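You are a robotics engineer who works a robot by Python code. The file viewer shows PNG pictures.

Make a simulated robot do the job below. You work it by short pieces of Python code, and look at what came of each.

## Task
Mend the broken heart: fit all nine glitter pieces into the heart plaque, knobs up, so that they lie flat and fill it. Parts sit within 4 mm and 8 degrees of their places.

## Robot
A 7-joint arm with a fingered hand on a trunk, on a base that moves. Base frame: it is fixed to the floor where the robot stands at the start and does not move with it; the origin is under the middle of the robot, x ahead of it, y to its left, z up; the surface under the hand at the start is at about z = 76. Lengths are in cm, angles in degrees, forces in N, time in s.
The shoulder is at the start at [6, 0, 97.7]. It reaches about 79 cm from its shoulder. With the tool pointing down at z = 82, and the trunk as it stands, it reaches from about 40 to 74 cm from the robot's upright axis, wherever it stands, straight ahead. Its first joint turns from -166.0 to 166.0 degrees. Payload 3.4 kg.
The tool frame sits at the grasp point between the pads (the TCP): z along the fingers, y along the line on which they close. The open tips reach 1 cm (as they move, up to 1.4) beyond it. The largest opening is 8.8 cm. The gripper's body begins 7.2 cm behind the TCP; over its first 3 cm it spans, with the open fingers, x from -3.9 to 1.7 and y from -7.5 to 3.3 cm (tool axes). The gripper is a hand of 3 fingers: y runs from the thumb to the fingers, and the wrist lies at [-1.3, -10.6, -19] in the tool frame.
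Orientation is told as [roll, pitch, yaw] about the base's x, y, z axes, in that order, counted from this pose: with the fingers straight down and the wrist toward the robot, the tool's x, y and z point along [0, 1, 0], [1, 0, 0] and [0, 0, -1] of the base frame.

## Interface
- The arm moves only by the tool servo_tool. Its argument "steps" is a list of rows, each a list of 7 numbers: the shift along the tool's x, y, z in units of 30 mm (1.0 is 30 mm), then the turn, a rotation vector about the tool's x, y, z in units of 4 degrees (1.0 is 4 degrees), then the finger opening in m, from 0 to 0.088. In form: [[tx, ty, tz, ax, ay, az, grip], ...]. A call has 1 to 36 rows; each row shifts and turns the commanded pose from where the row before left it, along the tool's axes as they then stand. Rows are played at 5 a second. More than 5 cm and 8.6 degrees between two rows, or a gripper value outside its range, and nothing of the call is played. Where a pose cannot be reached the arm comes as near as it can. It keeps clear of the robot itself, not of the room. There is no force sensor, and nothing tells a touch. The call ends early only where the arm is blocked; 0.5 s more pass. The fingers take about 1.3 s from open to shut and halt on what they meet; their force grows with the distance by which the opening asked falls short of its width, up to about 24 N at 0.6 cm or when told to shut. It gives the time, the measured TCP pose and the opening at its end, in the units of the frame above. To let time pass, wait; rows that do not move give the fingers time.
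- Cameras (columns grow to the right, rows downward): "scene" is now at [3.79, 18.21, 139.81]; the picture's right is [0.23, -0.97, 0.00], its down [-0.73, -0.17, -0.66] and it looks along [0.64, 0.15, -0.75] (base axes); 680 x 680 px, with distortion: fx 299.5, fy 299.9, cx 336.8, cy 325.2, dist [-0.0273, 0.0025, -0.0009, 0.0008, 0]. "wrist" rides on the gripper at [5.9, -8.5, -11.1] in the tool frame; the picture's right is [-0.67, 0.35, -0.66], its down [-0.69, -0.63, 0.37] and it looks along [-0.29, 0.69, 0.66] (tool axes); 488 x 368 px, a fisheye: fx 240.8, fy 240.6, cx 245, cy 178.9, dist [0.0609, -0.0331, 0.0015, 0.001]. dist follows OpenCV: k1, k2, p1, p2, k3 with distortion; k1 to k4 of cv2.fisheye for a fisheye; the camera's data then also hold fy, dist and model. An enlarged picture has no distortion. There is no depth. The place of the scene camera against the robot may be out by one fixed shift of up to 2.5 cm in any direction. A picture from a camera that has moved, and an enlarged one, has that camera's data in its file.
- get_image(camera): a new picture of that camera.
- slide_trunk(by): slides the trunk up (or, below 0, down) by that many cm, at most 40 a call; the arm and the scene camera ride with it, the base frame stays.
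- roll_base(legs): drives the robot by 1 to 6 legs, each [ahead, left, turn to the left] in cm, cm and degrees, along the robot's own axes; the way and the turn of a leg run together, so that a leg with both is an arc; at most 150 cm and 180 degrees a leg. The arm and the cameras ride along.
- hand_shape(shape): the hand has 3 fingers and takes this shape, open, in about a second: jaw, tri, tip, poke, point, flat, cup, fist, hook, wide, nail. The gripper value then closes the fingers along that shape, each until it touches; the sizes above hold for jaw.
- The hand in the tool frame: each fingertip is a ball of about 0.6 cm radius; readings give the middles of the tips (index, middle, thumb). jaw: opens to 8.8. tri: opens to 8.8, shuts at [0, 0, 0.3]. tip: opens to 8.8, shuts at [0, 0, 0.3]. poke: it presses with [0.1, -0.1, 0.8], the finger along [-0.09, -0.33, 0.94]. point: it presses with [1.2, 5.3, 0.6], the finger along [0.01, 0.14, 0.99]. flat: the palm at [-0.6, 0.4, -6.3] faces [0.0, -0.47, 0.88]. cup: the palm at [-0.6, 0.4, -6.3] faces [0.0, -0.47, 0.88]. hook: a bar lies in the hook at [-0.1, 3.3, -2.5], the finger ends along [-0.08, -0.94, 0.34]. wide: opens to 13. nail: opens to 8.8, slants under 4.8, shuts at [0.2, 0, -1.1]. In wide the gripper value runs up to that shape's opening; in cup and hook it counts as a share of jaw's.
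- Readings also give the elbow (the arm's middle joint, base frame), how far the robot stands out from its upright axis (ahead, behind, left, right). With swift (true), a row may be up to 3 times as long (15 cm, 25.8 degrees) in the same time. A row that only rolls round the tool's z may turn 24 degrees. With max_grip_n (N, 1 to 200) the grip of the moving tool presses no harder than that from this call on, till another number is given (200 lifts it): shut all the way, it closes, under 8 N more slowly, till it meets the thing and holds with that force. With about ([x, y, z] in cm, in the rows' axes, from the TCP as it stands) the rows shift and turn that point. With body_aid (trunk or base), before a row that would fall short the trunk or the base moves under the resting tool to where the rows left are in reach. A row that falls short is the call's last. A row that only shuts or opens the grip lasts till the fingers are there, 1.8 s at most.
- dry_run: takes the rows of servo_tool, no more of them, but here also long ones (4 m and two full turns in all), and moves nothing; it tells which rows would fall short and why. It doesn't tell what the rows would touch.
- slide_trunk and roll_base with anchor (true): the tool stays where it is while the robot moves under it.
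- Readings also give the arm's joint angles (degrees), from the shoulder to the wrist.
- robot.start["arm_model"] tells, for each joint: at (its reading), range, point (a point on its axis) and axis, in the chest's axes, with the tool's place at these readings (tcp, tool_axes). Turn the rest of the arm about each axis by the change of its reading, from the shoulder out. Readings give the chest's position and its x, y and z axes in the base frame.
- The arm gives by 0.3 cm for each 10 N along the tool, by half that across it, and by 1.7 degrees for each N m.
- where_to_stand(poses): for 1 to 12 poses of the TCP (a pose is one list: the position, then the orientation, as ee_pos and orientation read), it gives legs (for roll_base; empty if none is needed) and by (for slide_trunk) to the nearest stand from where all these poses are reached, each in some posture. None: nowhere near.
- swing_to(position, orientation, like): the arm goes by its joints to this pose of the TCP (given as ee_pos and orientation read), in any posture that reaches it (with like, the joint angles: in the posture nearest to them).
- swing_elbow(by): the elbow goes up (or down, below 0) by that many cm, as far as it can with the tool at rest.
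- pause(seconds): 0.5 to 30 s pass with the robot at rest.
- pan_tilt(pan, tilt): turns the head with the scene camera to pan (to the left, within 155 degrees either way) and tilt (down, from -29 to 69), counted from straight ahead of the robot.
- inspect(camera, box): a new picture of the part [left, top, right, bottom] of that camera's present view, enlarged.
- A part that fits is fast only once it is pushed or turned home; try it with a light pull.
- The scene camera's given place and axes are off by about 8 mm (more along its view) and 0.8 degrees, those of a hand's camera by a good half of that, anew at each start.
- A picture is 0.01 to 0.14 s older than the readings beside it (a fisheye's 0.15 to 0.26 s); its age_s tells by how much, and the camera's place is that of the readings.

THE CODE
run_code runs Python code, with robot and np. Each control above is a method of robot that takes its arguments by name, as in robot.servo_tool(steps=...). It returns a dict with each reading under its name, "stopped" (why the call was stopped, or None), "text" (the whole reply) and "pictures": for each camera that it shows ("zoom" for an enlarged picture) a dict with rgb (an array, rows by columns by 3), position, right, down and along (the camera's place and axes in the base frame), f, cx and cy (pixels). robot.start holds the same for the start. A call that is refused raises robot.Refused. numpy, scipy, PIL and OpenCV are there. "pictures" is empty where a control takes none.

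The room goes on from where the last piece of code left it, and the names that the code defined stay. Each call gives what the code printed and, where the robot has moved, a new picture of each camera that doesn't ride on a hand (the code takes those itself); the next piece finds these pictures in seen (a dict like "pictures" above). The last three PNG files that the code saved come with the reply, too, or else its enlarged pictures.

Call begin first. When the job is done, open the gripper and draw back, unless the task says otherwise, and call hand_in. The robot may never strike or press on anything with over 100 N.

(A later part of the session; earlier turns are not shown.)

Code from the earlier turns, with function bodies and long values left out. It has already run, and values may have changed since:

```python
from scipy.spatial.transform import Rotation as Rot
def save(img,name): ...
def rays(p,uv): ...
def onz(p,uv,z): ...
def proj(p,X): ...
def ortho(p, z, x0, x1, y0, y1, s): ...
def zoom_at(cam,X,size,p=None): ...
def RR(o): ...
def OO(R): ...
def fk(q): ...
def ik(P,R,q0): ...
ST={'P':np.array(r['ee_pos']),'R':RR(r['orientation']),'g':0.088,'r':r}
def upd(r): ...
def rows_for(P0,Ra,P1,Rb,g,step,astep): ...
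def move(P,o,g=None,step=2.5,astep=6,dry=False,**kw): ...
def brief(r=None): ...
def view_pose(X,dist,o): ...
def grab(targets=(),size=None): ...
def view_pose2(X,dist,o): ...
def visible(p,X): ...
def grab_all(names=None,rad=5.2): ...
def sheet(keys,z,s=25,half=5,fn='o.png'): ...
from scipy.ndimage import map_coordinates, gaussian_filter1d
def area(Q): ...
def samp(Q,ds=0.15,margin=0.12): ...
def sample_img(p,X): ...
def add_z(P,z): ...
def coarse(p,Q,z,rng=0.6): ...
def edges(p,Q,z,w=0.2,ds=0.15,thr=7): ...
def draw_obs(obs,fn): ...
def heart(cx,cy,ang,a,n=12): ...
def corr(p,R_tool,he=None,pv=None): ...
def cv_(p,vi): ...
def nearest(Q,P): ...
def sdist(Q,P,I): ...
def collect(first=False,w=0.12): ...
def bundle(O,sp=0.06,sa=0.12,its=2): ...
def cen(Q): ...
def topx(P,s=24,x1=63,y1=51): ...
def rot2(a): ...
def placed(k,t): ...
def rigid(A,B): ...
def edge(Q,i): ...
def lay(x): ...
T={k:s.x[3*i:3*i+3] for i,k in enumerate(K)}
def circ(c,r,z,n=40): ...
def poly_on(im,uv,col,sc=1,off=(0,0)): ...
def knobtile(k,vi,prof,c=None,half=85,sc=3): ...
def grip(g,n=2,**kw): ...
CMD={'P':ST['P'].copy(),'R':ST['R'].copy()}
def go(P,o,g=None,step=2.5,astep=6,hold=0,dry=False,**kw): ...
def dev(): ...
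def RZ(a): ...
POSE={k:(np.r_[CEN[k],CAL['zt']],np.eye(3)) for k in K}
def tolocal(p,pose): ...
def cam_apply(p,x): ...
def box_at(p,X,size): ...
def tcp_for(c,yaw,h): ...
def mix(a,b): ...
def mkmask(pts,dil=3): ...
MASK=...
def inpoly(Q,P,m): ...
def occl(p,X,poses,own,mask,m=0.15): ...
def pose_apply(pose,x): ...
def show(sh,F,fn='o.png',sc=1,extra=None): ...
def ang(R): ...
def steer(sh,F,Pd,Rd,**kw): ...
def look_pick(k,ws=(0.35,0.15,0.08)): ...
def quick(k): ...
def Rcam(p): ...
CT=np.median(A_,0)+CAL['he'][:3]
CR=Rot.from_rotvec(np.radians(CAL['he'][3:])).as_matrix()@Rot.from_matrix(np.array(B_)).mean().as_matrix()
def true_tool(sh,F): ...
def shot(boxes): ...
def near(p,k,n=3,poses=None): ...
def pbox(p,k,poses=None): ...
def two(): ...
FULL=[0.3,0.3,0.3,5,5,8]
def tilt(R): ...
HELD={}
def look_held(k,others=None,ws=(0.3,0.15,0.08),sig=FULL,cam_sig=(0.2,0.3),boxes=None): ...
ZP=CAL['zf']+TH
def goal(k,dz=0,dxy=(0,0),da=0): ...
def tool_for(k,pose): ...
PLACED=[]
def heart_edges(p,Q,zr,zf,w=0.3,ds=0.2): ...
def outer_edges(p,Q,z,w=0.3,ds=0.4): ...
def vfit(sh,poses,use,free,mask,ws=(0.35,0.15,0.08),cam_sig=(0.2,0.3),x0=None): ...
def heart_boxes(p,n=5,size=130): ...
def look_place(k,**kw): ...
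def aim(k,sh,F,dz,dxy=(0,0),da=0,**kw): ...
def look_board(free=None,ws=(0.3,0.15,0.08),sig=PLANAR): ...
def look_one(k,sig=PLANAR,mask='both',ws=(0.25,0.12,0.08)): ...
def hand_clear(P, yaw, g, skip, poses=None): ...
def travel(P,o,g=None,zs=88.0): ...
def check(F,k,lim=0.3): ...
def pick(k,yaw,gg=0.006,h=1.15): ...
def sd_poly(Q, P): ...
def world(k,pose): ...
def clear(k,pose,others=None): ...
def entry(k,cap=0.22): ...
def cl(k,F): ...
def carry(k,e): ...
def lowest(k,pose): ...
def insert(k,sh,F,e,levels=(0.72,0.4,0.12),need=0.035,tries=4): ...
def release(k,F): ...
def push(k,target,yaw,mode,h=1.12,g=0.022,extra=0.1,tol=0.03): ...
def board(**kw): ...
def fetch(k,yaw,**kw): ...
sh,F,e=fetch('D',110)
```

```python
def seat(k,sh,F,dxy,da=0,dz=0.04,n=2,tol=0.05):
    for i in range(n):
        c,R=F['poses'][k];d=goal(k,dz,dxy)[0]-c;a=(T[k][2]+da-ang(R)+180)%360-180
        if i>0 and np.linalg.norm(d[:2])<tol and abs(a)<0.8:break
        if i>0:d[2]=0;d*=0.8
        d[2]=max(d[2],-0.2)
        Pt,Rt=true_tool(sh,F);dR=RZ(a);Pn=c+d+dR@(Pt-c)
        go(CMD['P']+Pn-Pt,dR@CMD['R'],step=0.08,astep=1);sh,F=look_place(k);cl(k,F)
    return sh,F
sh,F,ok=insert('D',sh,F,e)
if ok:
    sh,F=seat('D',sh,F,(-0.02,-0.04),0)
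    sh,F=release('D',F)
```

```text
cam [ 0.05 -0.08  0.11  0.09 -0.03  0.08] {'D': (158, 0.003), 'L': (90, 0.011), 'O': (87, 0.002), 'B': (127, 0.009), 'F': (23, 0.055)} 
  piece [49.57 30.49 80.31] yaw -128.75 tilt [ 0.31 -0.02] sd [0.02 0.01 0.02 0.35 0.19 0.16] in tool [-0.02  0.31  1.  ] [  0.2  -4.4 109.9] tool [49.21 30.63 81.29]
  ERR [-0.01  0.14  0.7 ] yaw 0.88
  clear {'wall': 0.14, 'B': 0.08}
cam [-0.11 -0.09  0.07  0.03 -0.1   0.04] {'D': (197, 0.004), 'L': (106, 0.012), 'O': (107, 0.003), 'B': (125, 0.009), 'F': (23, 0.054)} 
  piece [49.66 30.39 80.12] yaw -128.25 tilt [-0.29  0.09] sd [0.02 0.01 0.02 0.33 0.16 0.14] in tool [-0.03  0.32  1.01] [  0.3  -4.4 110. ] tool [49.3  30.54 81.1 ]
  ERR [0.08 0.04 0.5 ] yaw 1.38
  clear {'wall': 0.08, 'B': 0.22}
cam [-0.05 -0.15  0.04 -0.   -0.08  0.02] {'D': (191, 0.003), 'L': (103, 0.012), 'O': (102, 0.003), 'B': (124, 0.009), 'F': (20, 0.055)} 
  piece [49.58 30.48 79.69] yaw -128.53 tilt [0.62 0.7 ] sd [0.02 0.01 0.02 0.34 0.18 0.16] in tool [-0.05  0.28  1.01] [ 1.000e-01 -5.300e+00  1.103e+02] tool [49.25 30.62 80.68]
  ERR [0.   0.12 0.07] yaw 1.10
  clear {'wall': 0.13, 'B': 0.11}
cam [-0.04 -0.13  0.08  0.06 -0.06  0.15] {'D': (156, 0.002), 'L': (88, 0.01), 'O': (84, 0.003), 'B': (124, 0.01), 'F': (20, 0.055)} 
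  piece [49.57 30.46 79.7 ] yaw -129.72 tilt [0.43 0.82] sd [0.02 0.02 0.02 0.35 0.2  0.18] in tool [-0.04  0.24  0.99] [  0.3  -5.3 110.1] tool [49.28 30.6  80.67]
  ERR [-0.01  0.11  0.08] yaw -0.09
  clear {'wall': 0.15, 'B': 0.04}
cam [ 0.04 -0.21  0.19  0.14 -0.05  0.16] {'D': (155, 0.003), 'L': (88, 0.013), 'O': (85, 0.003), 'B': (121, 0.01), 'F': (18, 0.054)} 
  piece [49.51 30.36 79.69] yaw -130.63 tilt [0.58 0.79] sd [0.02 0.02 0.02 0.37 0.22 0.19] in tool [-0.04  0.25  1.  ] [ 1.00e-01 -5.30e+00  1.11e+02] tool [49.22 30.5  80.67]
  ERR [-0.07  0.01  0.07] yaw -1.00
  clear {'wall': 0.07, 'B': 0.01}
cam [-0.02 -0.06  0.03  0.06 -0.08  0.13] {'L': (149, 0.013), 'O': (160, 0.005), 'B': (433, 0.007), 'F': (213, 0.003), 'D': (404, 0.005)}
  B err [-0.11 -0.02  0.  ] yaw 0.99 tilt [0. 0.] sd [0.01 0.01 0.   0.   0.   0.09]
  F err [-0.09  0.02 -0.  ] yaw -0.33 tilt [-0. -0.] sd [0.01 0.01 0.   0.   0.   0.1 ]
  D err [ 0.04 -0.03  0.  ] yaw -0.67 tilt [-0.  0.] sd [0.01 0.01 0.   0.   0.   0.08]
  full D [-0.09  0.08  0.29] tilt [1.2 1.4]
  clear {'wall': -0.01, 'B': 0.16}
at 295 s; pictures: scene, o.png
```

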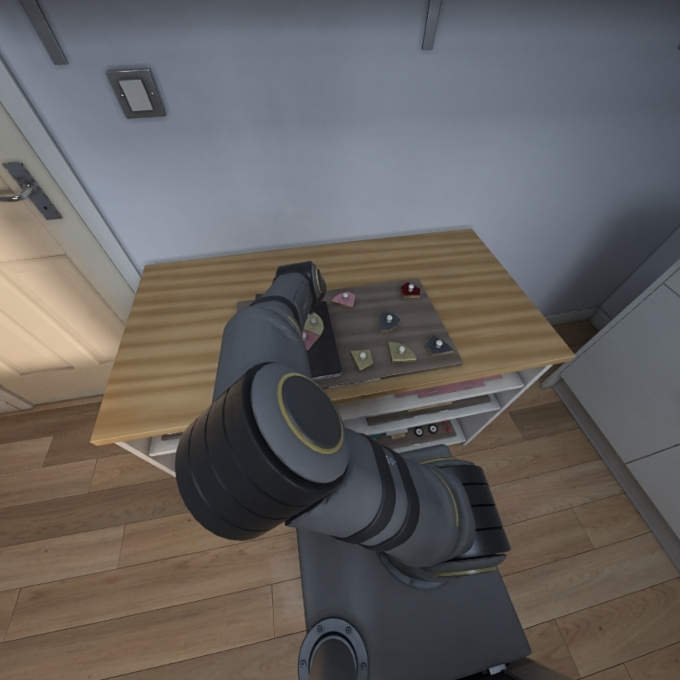

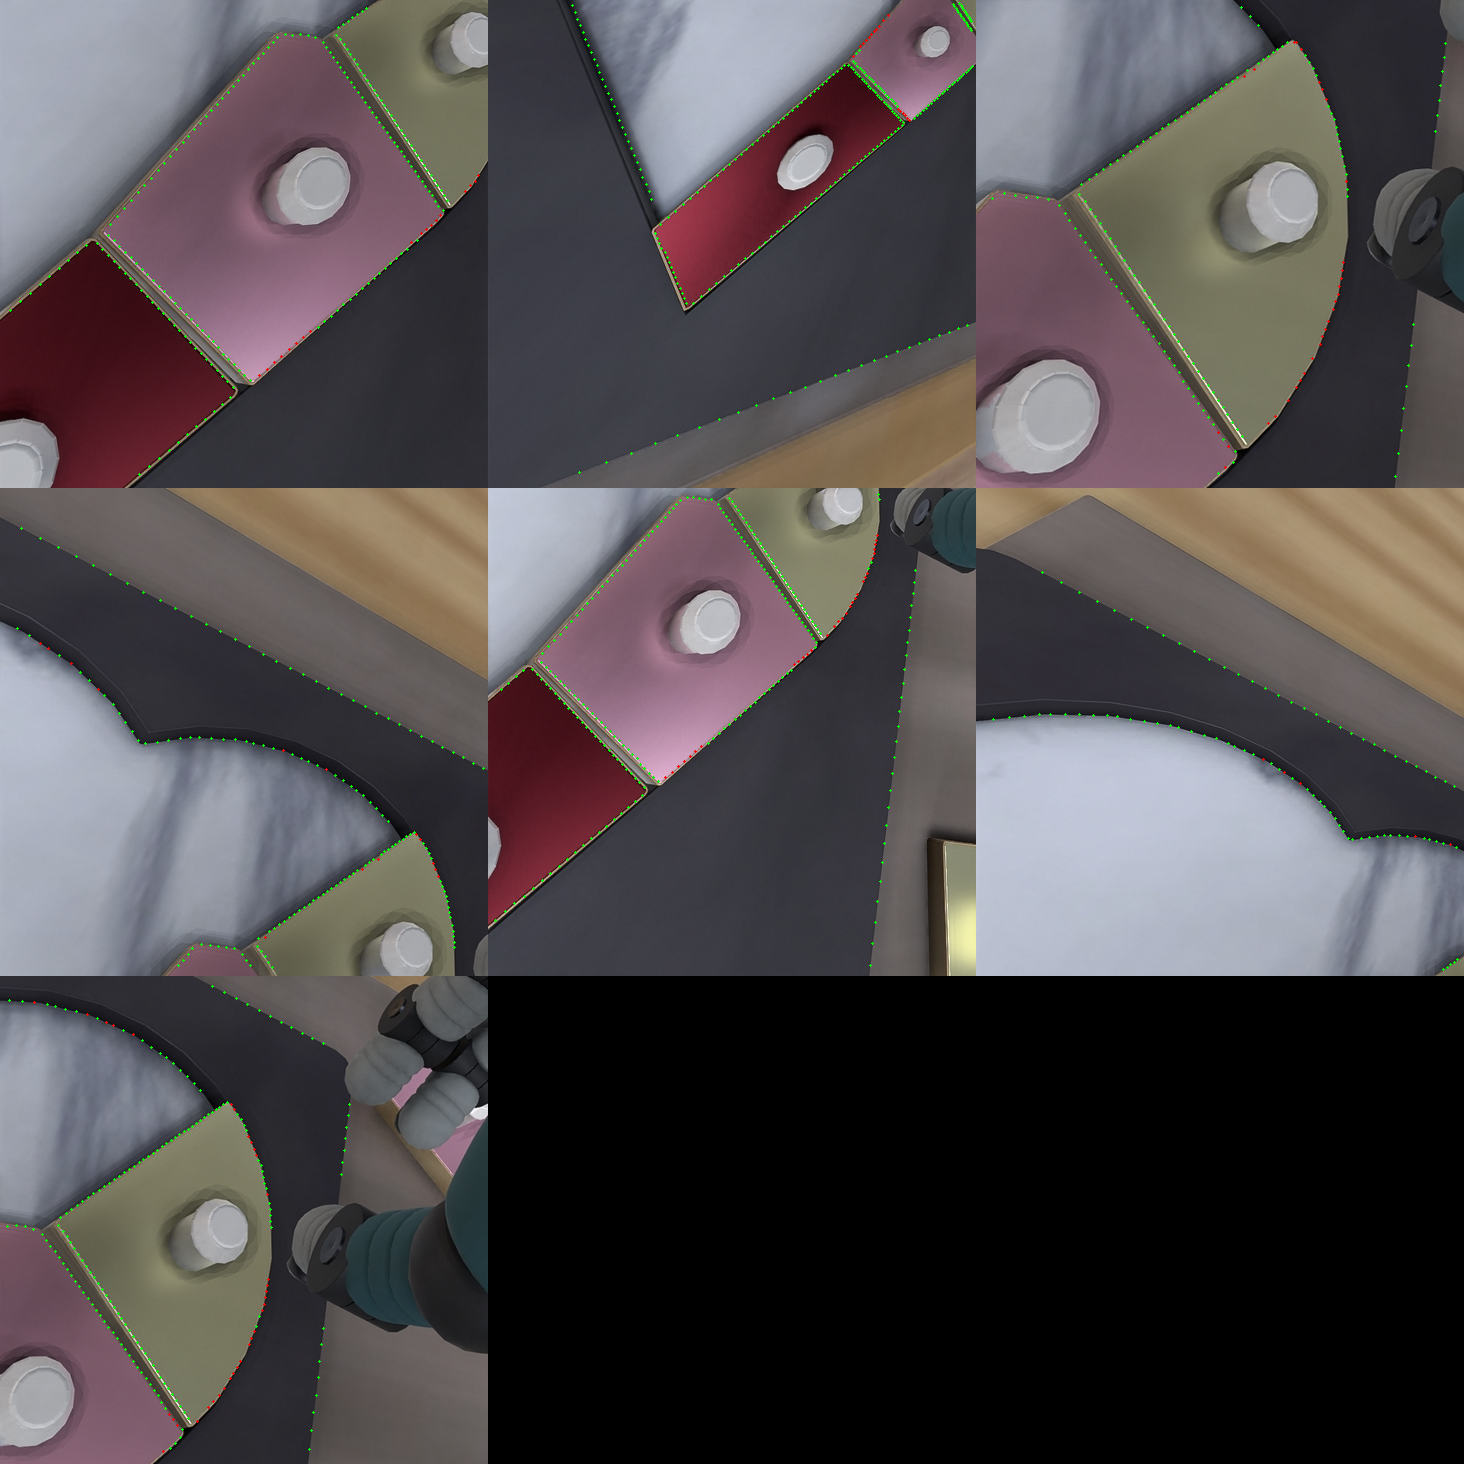

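```python
travel([48.5,34,87],[0,0,95],zs=87)
sh,F=board()
F2=vfit(sh,F['poses'],['L','O']+PLACED,{'D':FULL},MASK['open']);c,R=F2['poses']['D'];print('  full',(c-goal('D')[0]).round(2),'tilt',tilt(R).round(1))
save(zoom_at('scene',(47,34,79),70)['rgb'],'o2.png')
```

```text
cam [ 0.16 -0.25  0.04  0.15  0.    0.1 ] {'L': (127, 0.011), 'O': (117, 0.007), 'B': (442, 0.01), 'F': (339, 0.006), 'D': (382, 0.008)}
  B err [-0.09 -0.03  0.  ] yaw 0.99 tilt [-0.  0.] sd [0.01 0.01 0.   0.   0.   0.11]
  F err [-0.02  0.01 -0.  ] yaw -0.45 tilt [-0. -0.] sd [0.01 0.01 0.   0.   0.   0.09]
  D err [-0.   -0.04  0.  ] yaw -0.84 tilt [ 0. -0.] sd [0.01 0.01 0.   0.   0.   0.09]
  full [-0.06 -0.14  0.27] tilt [-0.7  0.6]
at 302 s; pictures: scene, o.png, o2.png
```

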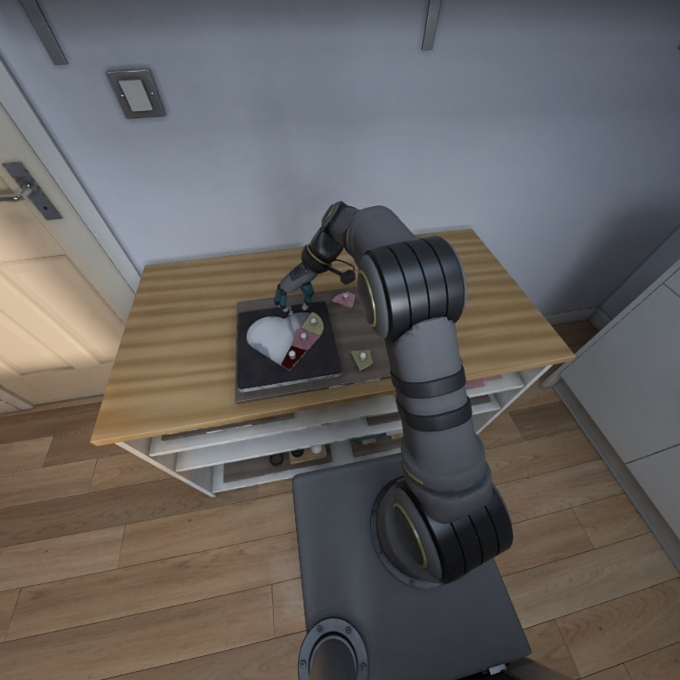

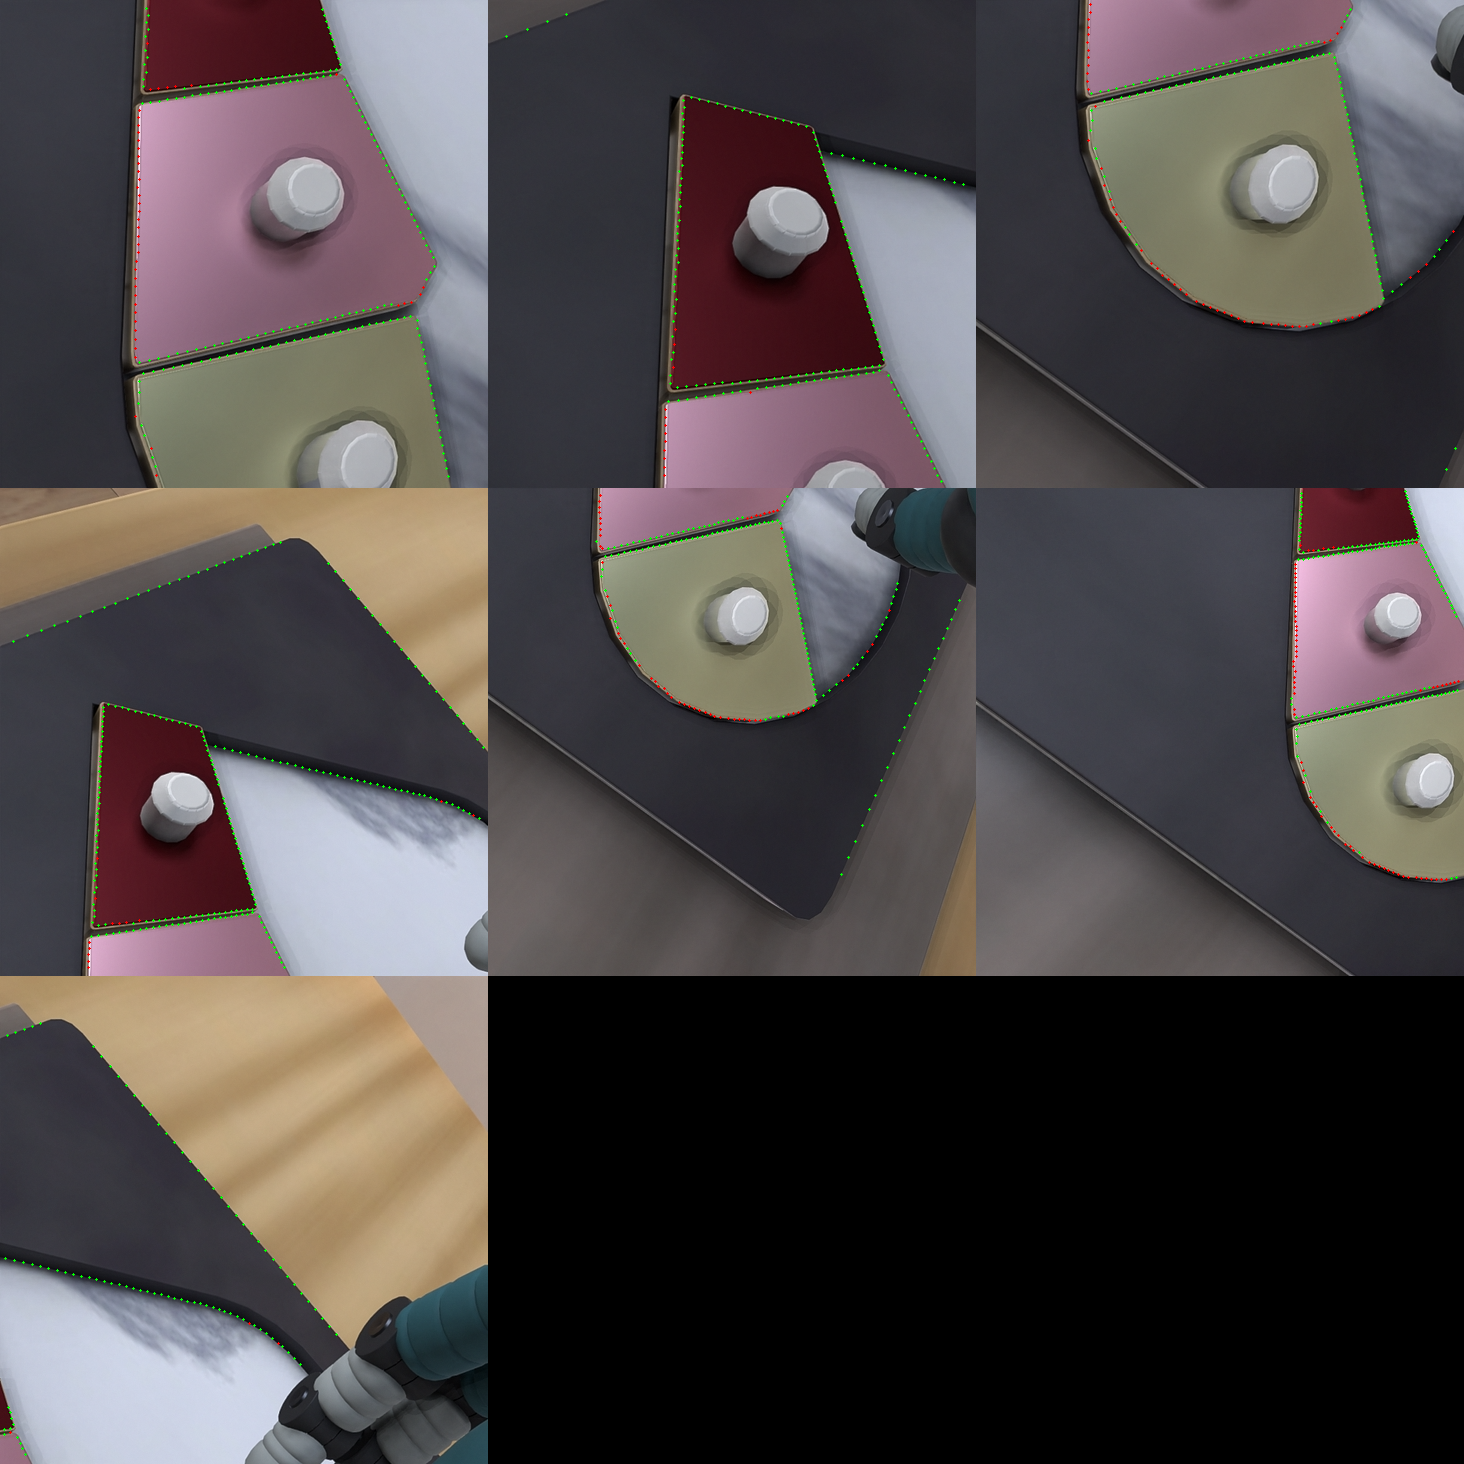

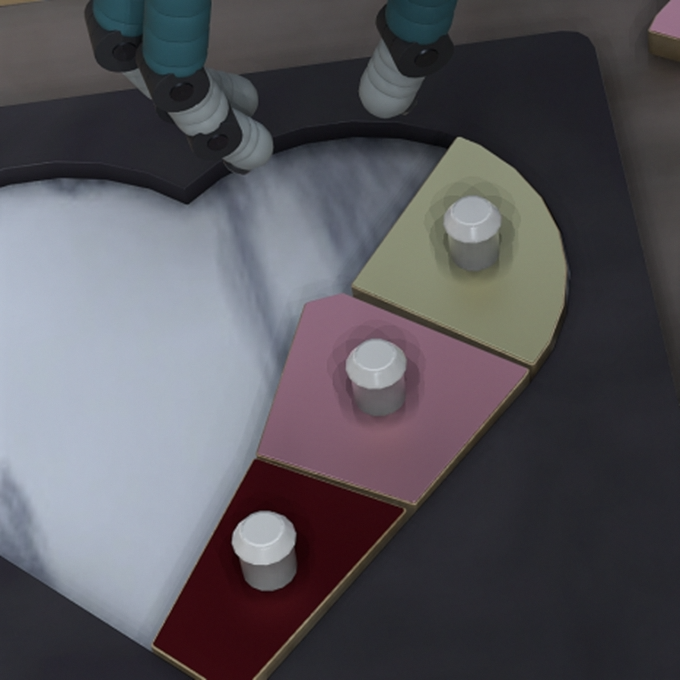

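```python
sh,F,e=fetch('E',-75)
```

```text
clear 7.95
cam [ 0.03 -0.03  0.14  0.16  0.06 -0.24] pc [0.03 0.   0.27] {'E': (99, 0.006), 'H': (121, 0.009), 'C': (105, 0.007)} knob in tool [0.   0.38 5.48] ori [ -0.09   0.34 -75.14] true-cmd [0.16 0.05 0.01]
cam [ 0.19 -0.1   0.05  0.21  0.15 -0.19] pc [-0.01 -0.01  0.29] {'E': (94, 0.008), 'H': (114, 0.008), 'C': (104, 0.007)} knob in tool [-0.03  0.34  3.07] ori [  0.18  -0.38 -75.11] true-cmd [0.15 0.16 0.08]
cam [ 0.08  0.08  0.07  0.17 -0.02 -0.18] pc [-0.   -0.01 -0.06] {'E': (70, 0.007), 'H': (111, 0.008), 'C': (104, 0.008)} knob in tool [0.06 0.25 1.28] ori [-6.000e-02  2.100e-01 -7.513e+01] true-cmd [0.1  0.14 0.06]
0.99 [[0.71, 0.92, 0.35], [-0.82, 1.08, 0.31], [0.01, -0.76, 0.14]]
cam [ 0.13  0.05 -0.01  0.21  0.06 -0.3 ] {'E': (82, 0.004), 'H': (109, 0.009), 'C': (104, 0.008)} 
  piece [48.21 11.52 78.68] yaw -2.11 tilt [-8.18  2.31] sd [0.02 0.03 0.03 0.8  1.25 0.58] in tool [ 0.13 -0.14  0.7 ] [  4.3   7.5 -72.9] tool [48.13 11.35 79.37]
cam [ 0.05 -0.08  0.09  0.21  0.02 -0.15] {'E': (86, 0.006), 'H': (111, 0.01), 'C': (104, 0.006)} 
  piece [48.22 11.56 79.86] yaw -3.47 tilt [-7.04  1.91] sd [0.02 0.03 0.03 0.7  0.94 0.57] in tool [ 0.15 -0.16  0.7 ] [  3.6   6.6 -71.5] tool [48.12 11.37 80.56]
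0.87 [[0.72, 0.74, 0.35], [-0.82, 1.08, 0.31], [-0.03, -0.68, 0.26]]
entry [-0.09  0.07 -0.06] {'wall': np.float64(0.11), 'B': np.float64(0.12), 'D': np.float64(0.11)}
tool ori [ 3.6  6.6 88.8] hand clear 1.66
cam [ 0.07 -0.23 -0.05  0.02  0.07  0.13] {'E': (117, 0.003), 'L': (92, 0.014), 'O': (112, 0.005), 'B': (211, 0.009), 'F': (168, 0.006), 'D': (297, 0.024)} 
  piece [52.14 33.89 83.34] yaw 159.50 tilt [-0.86  1.76] sd [0.02 0.02 0.03 0.65 0.79 0.4 ] in tool [ 0.2  -0.29  0.64] [  1.8   5.4 -70.9] tool [52.39 34.24 83.93]
  ERR [-0.1  -0.26  3.73] yaw -0.88
cam [ 0.01 -0.13  0.03  0.05  0.04 -0.02] {'E': (115, 0.003), 'L': (85, 0.008), 'O': (132, 0.005), 'B': (178, 0.013), 'F': (236, 0.006), 'D': (195, 0.029)} 
  piece [52.41 34.37 80.75] yaw 158.99 tilt [ 6.92 -7.38] sd [0.02 0.02 0.03 0.91 1.05 0.43] in tool [-0.02 -0.11  0.75] [  9.3  12.5 -68.5] tool [52.42 34.56 81.49]
  ERR [0.17 0.23 1.14] yaw -1.39
  clear {'wall': -0.18, 'B': 0.45, 'D': 0.45}
cam [ 0.06 -0.28  0.09 -0.05 -0.1   0.05] {'E': (115, 0.008), 'L': (81, 0.007), 'O': (125, 0.005), 'B': (195, 0.009), 'F': (236, 0.008), 'D': (200, 0.027)} 
  piece [52.32 34.67 80.57] yaw 155.90 tilt [-3.49  2.8 ] sd [0.02 0.01 0.03 1.06 0.85 0.33] in tool [-0.23  0.37  0.93] [  6.    9.1 -65.1] tool [52.24 34.52 81.58]
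  ERR [0.09 0.53 0.96] yaw -4.48
  clear {'wall': -0.42, 'B': 0.39, 'D': 0.42}
at 335 s; pictures: scene, o1.png, o2.png, o.png
```

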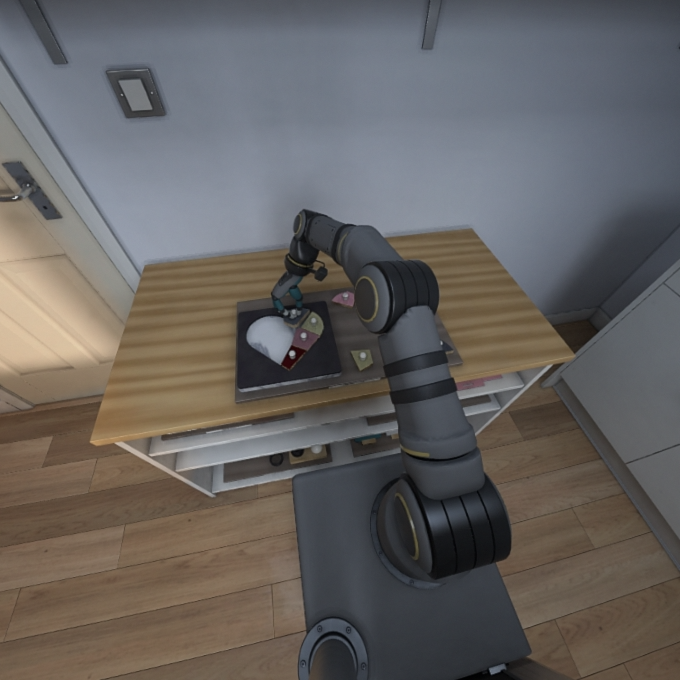

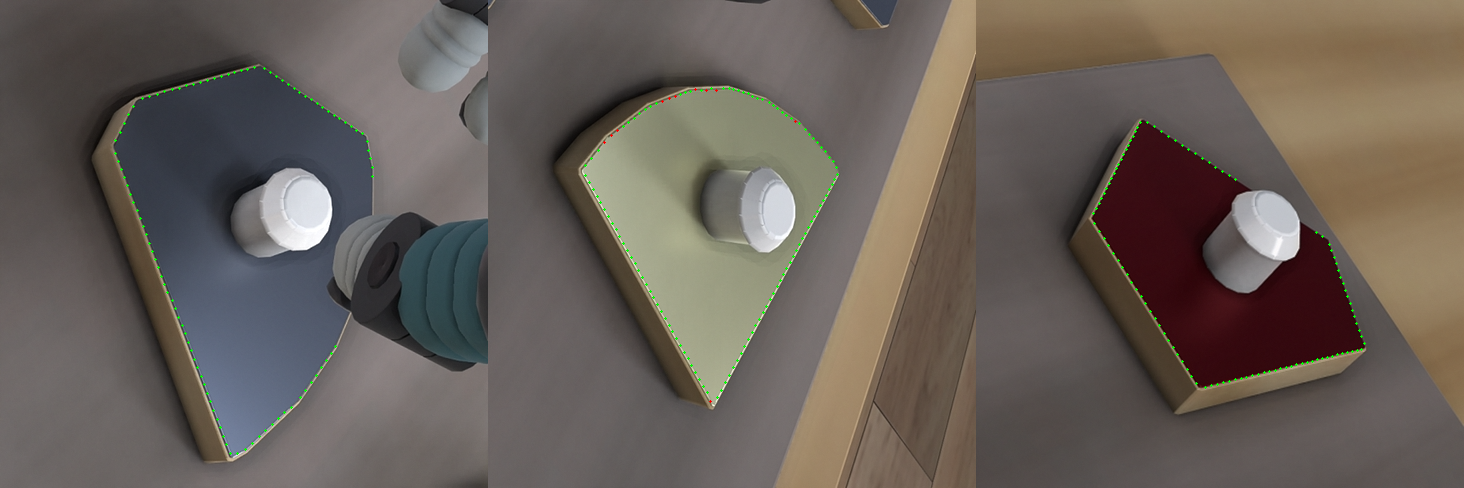

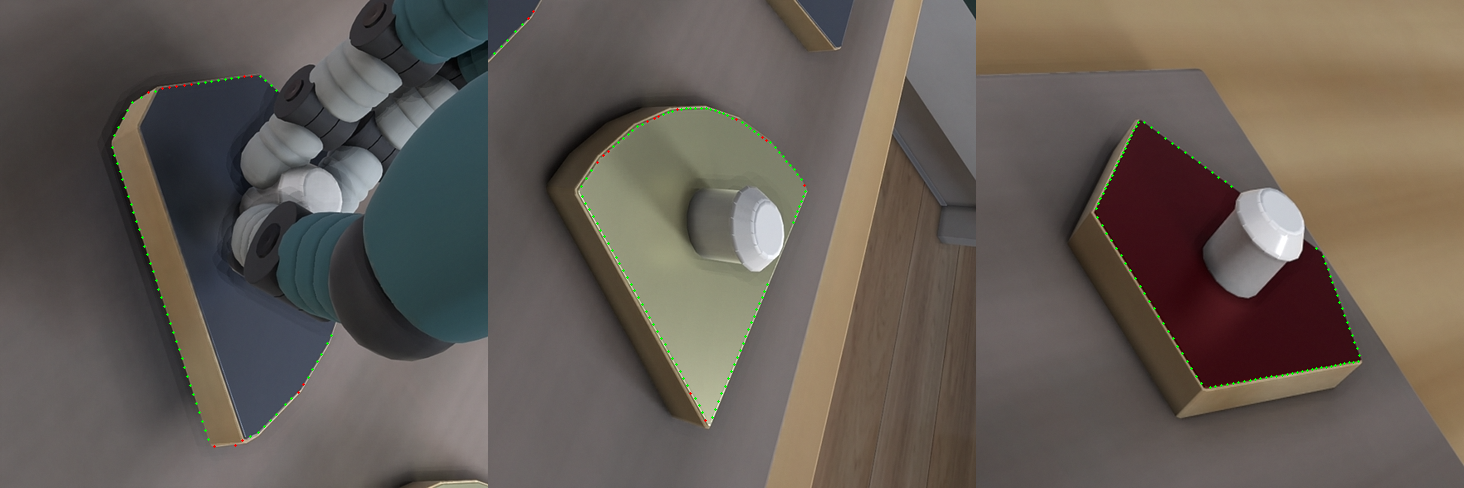

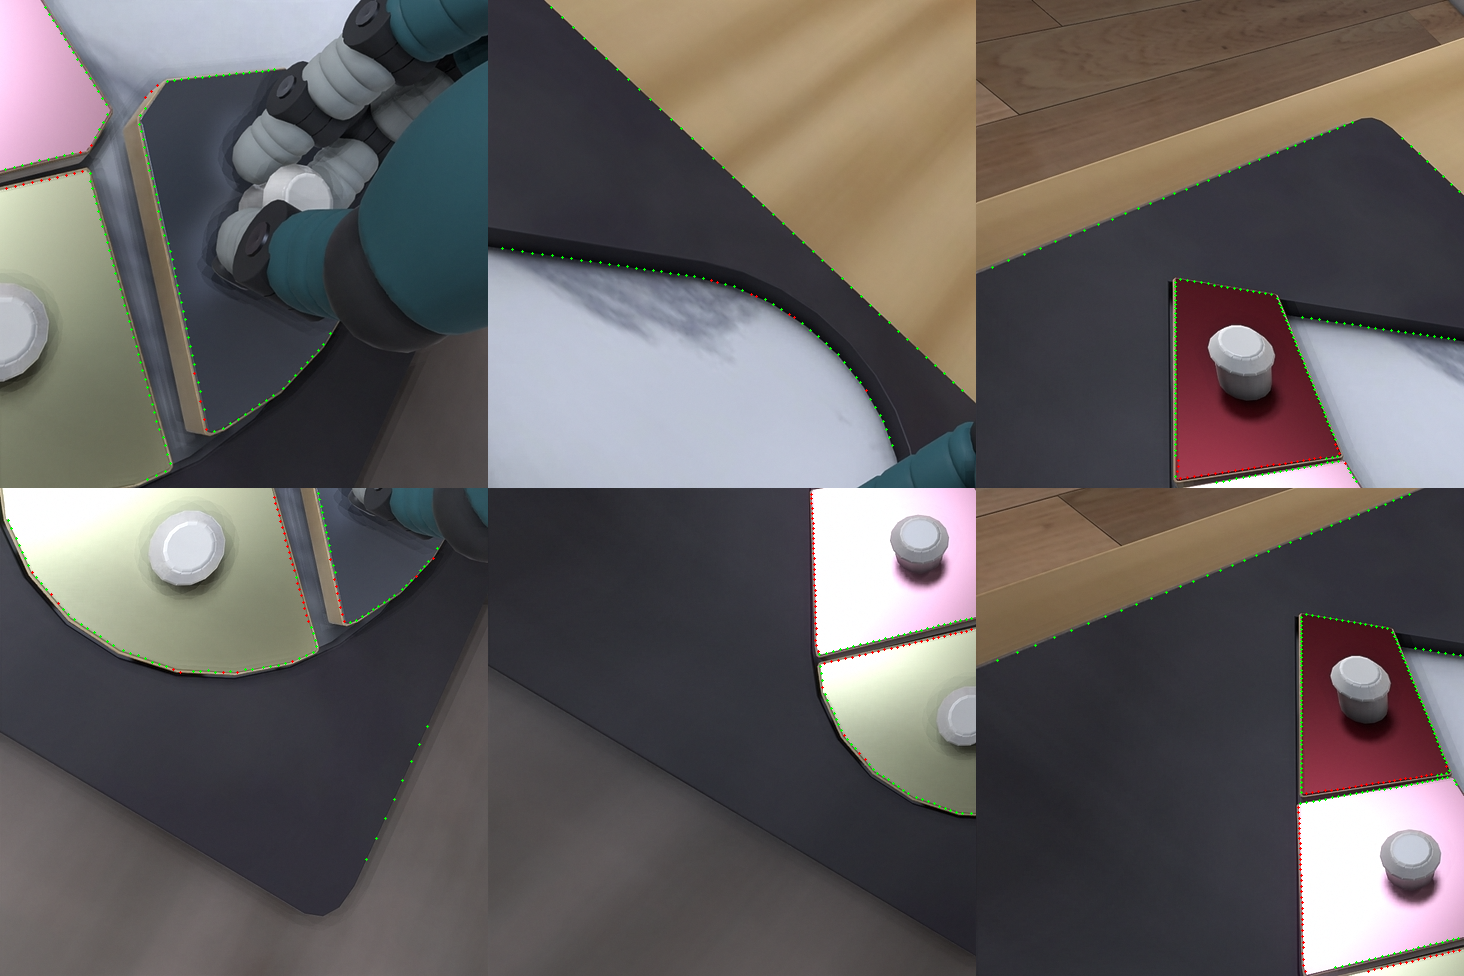

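```python
go(CMD['P']+[0,0,2.5],CMD['R'],step=0.6)
def edges(p,Q,z,w=0.2,ds=0.15,thr=7):
    P,N,I=samp(Q,ds); s=np.arange(-w-0.12,w+0.041,0.008)
    T_=np.c_[-N[:,1],N[:,0]];c=0;ok=True
    for dt in(-0.04,0,0.04):
        c_,o_=sample_img(p,add_z(P[:,None]+dt*T_[:,None]+s[None,:,None]*N[:,None],z));c=c+c_/3;ok=ok&o_
    g=np.linalg.norm(gaussian_filter1d(c,1.5,axis=1,order=1),axis=-1)*0.02/0.008
    out=[];idx=[]
    for i in range(len(P)):
        if not ok[i].all():continue
        gi=g[i];th=max(thr,0.25*gi[10:].max())
        js=[j for j in range(14,len(s)-4) if gi[j]>th and gi[j]>=gi[j-1] and gi[j]>gi[j+1]]
        if not js:continue
        j=js[0];d=0.5*(gi[j-1]-gi[j+1])/(gi[j-1]-2*gi[j]+gi[j+1])
        r_,g_,b_=c[i,j-14:j-7].mean(0)+1
        if 0.68<g_/r_<0.92 and b_/g_<0.86:continue   # wood inside: not the top face
        out.append(P[i]+(s[j]+d*0.008)*N[i]);idx.append(i)
    return np.array(out),np.array(idx,int)
def inl(F,k): return sum(int((abs(o['r'])<0.025).sum()) for o in F['obs'] if o['k']==k and o['zi']==0)
def look_held(k,others=None,ws=(0.3,0.15,0.08),sig=FULL,cam_sig=(0.2,0.3),boxes=None,multi=False):
    ks=[];poses=dict(POSE);tp={}
    first=k not in HELD
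    def bx(p):
        R=Rot.from_matrix(Rcam(p)).as_matrix()@CR.T;P=p['position']-R@CT;tp['P']=P;tp['R']=R
        if first: HELD[k]=(np.array([0.03,0.33,1.03]),Rot.from_euler('x',0,degrees=True).as_matrix()@R.T@POSE[k][1])
        poses[k]=(P+R@HELD[k][0],R@HELD[k][1])
        ks.extend(near(p,k,poses=poses) if others is None else others)
        return [box_at(p,poses[k][0],135)]+([pbox(p,j) for j in ks] if boxes is None else boxes(p))
    sh=shot(bx);P,R=tp['P'],tp['R']
    if first or multi:
        best=None;s1=dict(sh);s1['z']=sh['z'][:1]
        for tx in (0,4,-4):
            for a in (0,-6,6):
                c0=P+R@np.array([0.03,0.33,1.03]);R0_=Rot.from_rotvec(R[:,0]*np.radians(tx)).as_matrix()@RZ(a)@poses[k][1]
                try:F=vfit(s1,{k:(c0,R0_)},[k],{k:sig},MASK['grip'],ws=(0.3,0.15,0.08),cam_sig=(1e-3,1e-3))
                except Exception: continue
                if best is None or inl(F,k)>inl(best,k):best=F
        poses[k]=best['poses'][k]
    F=vfit(sh,poses,[k]+ks,{k:sig},MASK['grip'],ws=ws,cam_sig=cam_sig)
    Pt,Rt=true_tool(sh,F);c,R=F['poses'][k];HELD[k]=(Rt.T@(c-Pt),Rt.T@R)
    print('cam',F['cam'].round(2),F['st'],'inl',inl(F,k),'\n  piece',c.round(2),'yaw %.2f'%ang(R),'tilt',tilt(R).round(2),'sd',F['sd'][6:].round(2),'in tool',HELD[k][0].round(2),OO(HELD[k][1].T).round(1),'tool',Pt.round(2))
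    return sh,F
sh,F=look_place('E',multi=True);show(sh,F);brief();print(ST['r']['fingertips'])
save(two(),'o2.png')
```

```text
cam [-0.04 -0.12 -0.01 -0.02 -0.09  0.02] {'E': (119, 0.004), 'L': (87, 0.017), 'O': (114, 0.005), 'B': (260, 0.01), 'F': (275, 0.013), 'D': (239, 0.025)} inl 73 
  piece [52.27 34.54 83.08] yaw 156.86 tilt [-13.42   6.63] sd [0.02 0.02 0.03 0.79 0.67 0.24] in tool [-0.21  0.33  0.89] [  2.2  -0.6 -66.3] tool [52.2  34.41 84.04]
  ERR [0.03 0.4  3.46] yaw -3.52
337.6 [52.09, 34.57, 83.96] [9.1, 12.7, 91.4] 0.71 [-0.3, 52.6, 16.1, 57.0, 13.1, 75.5, -80.5] None
[[0.67, 0.71, 0.31], [-0.78, 1.13, 0.31], [0.06, -0.78, 0.24]]
at 338 s; pictures: scene, o.png, o2.png
```

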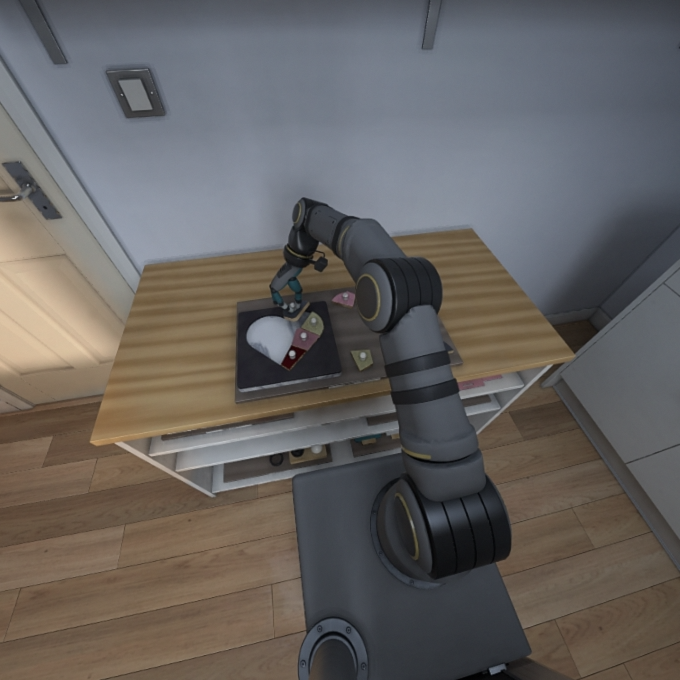

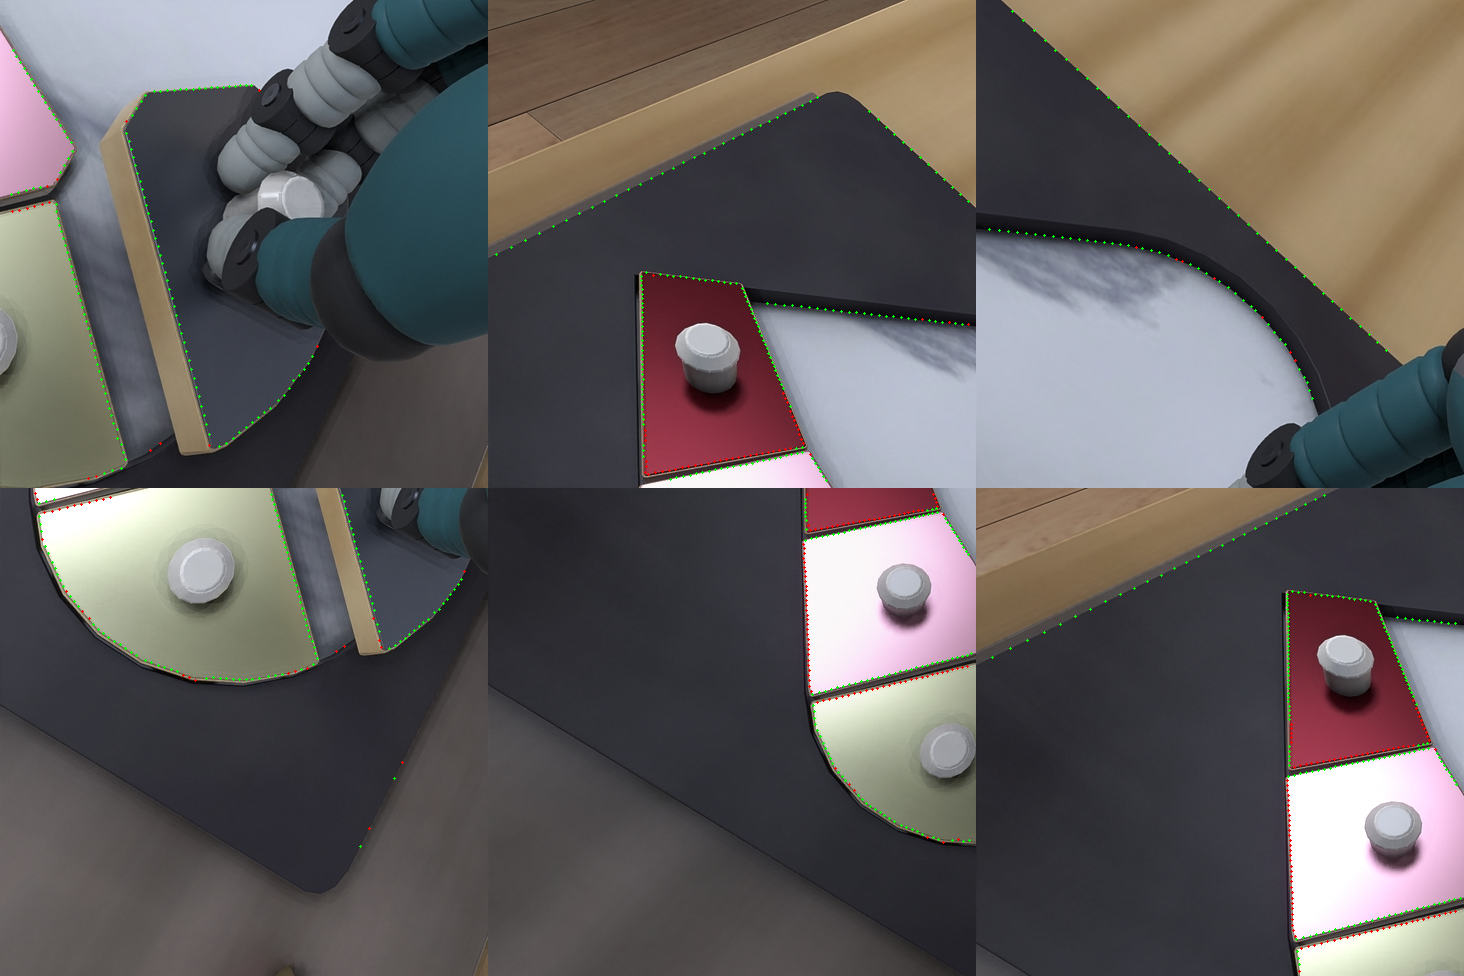

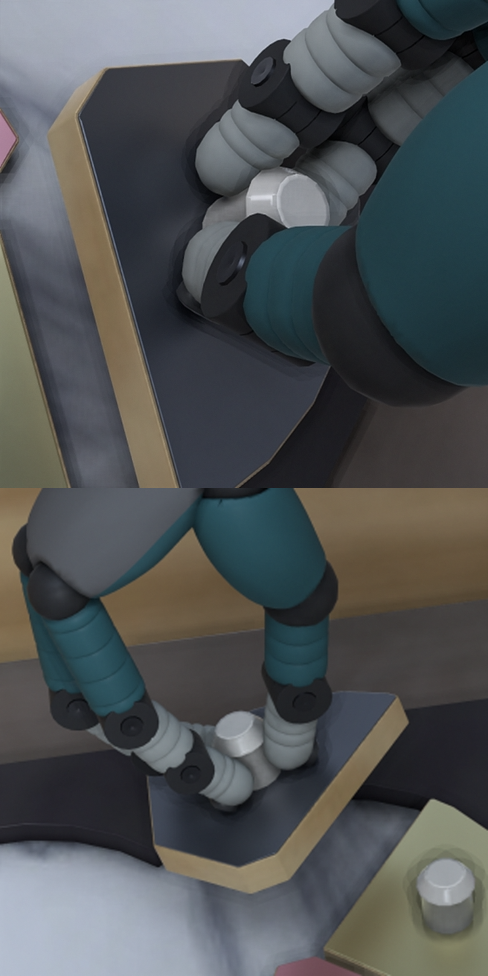

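```python
aim('E',sh,F,3.0,e[:2],e[2]);sh,F=look_place('E');cl('E',F)
aim('E',sh,F,1.3,e[:2],e[2]);sh,F=look_place('E');cl('E',F)
aim('E',sh,F,1.15,e[:2],e[2]);sh,F=look_place('E');cl('E',F);show(sh,F);print(ST['r']['fingertips'])
```

```text
cam [ 0.04 -0.17  0.03  0.08 -0.06 -0.06] {'E': (138, 0.005), 'L': (93, 0.012), 'O': (146, 0.005), 'B': (222, 0.012), 'F': (236, 0.005), 'D': (213, 0.012)} inl 70 
  piece [52.08 34.31 82.48] yaw 160.34 tilt [-0.7   1.61] sd [0.01 0.02 0.02 0.41 0.56 0.31] in tool [-0.21  0.33  0.93] [  0.8  -1.3 -66.3] tool [51.93 33.96 83.42]
  ERR [-0.16  0.17  2.87] yaw -0.04
  clear {'wall': 0.1, 'B': 0.08, 'D': 0.15}
cam [ 0.04 -0.28  0.1   0.11 -0.11 -0.09] {'E': (116, 0.006), 'L': (83, 0.009), 'O': (147, 0.004), 'B': (204, 0.013), 'F': (222, 0.004), 'D': (205, 0.015)} inl 70 
  piece [52.19 34.17 80.98] yaw 160.10 tilt [ 0.03 -0.33] sd [0.02 0.02 0.03 0.65 0.53 0.37] in tool [-0.22  0.33  0.93] [  1.   -1.2 -66. ] tool [52.01 33.81 81.91]
  ERR [-0.04  0.03  1.37] yaw -0.28
  clear {'wall': 0.07, 'B': 0.17, 'D': 0.12}
cam [ 0.06 -0.19  0.08  0.03 -0.03  0.04] {'E': (117, 0.005), 'L': (82, 0.006), 'O': (145, 0.004), 'B': (207, 0.012), 'F': (220, 0.004), 'D': (207, 0.02)} inl 70 
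  piece [52.16 34.16 80.73] yaw 160.61 tilt [-0.05 -0.26] sd [0.02 0.02 0.03 0.68 0.55 0.37] in tool [-0.22  0.33  0.93] [  1.   -1.2 -66.1] tool [51.99 33.8  81.66]
  ERR [-0.07  0.02  1.12] yaw 0.23
  clear {'wall': 0.11, 'B': 0.14, 'D': 0.08}
[[0.67, 0.71, 0.31], [-0.78, 1.13, 0.31], [0.06, -0.78, 0.24]]
at 343 s; pictures: scene, o.png
```

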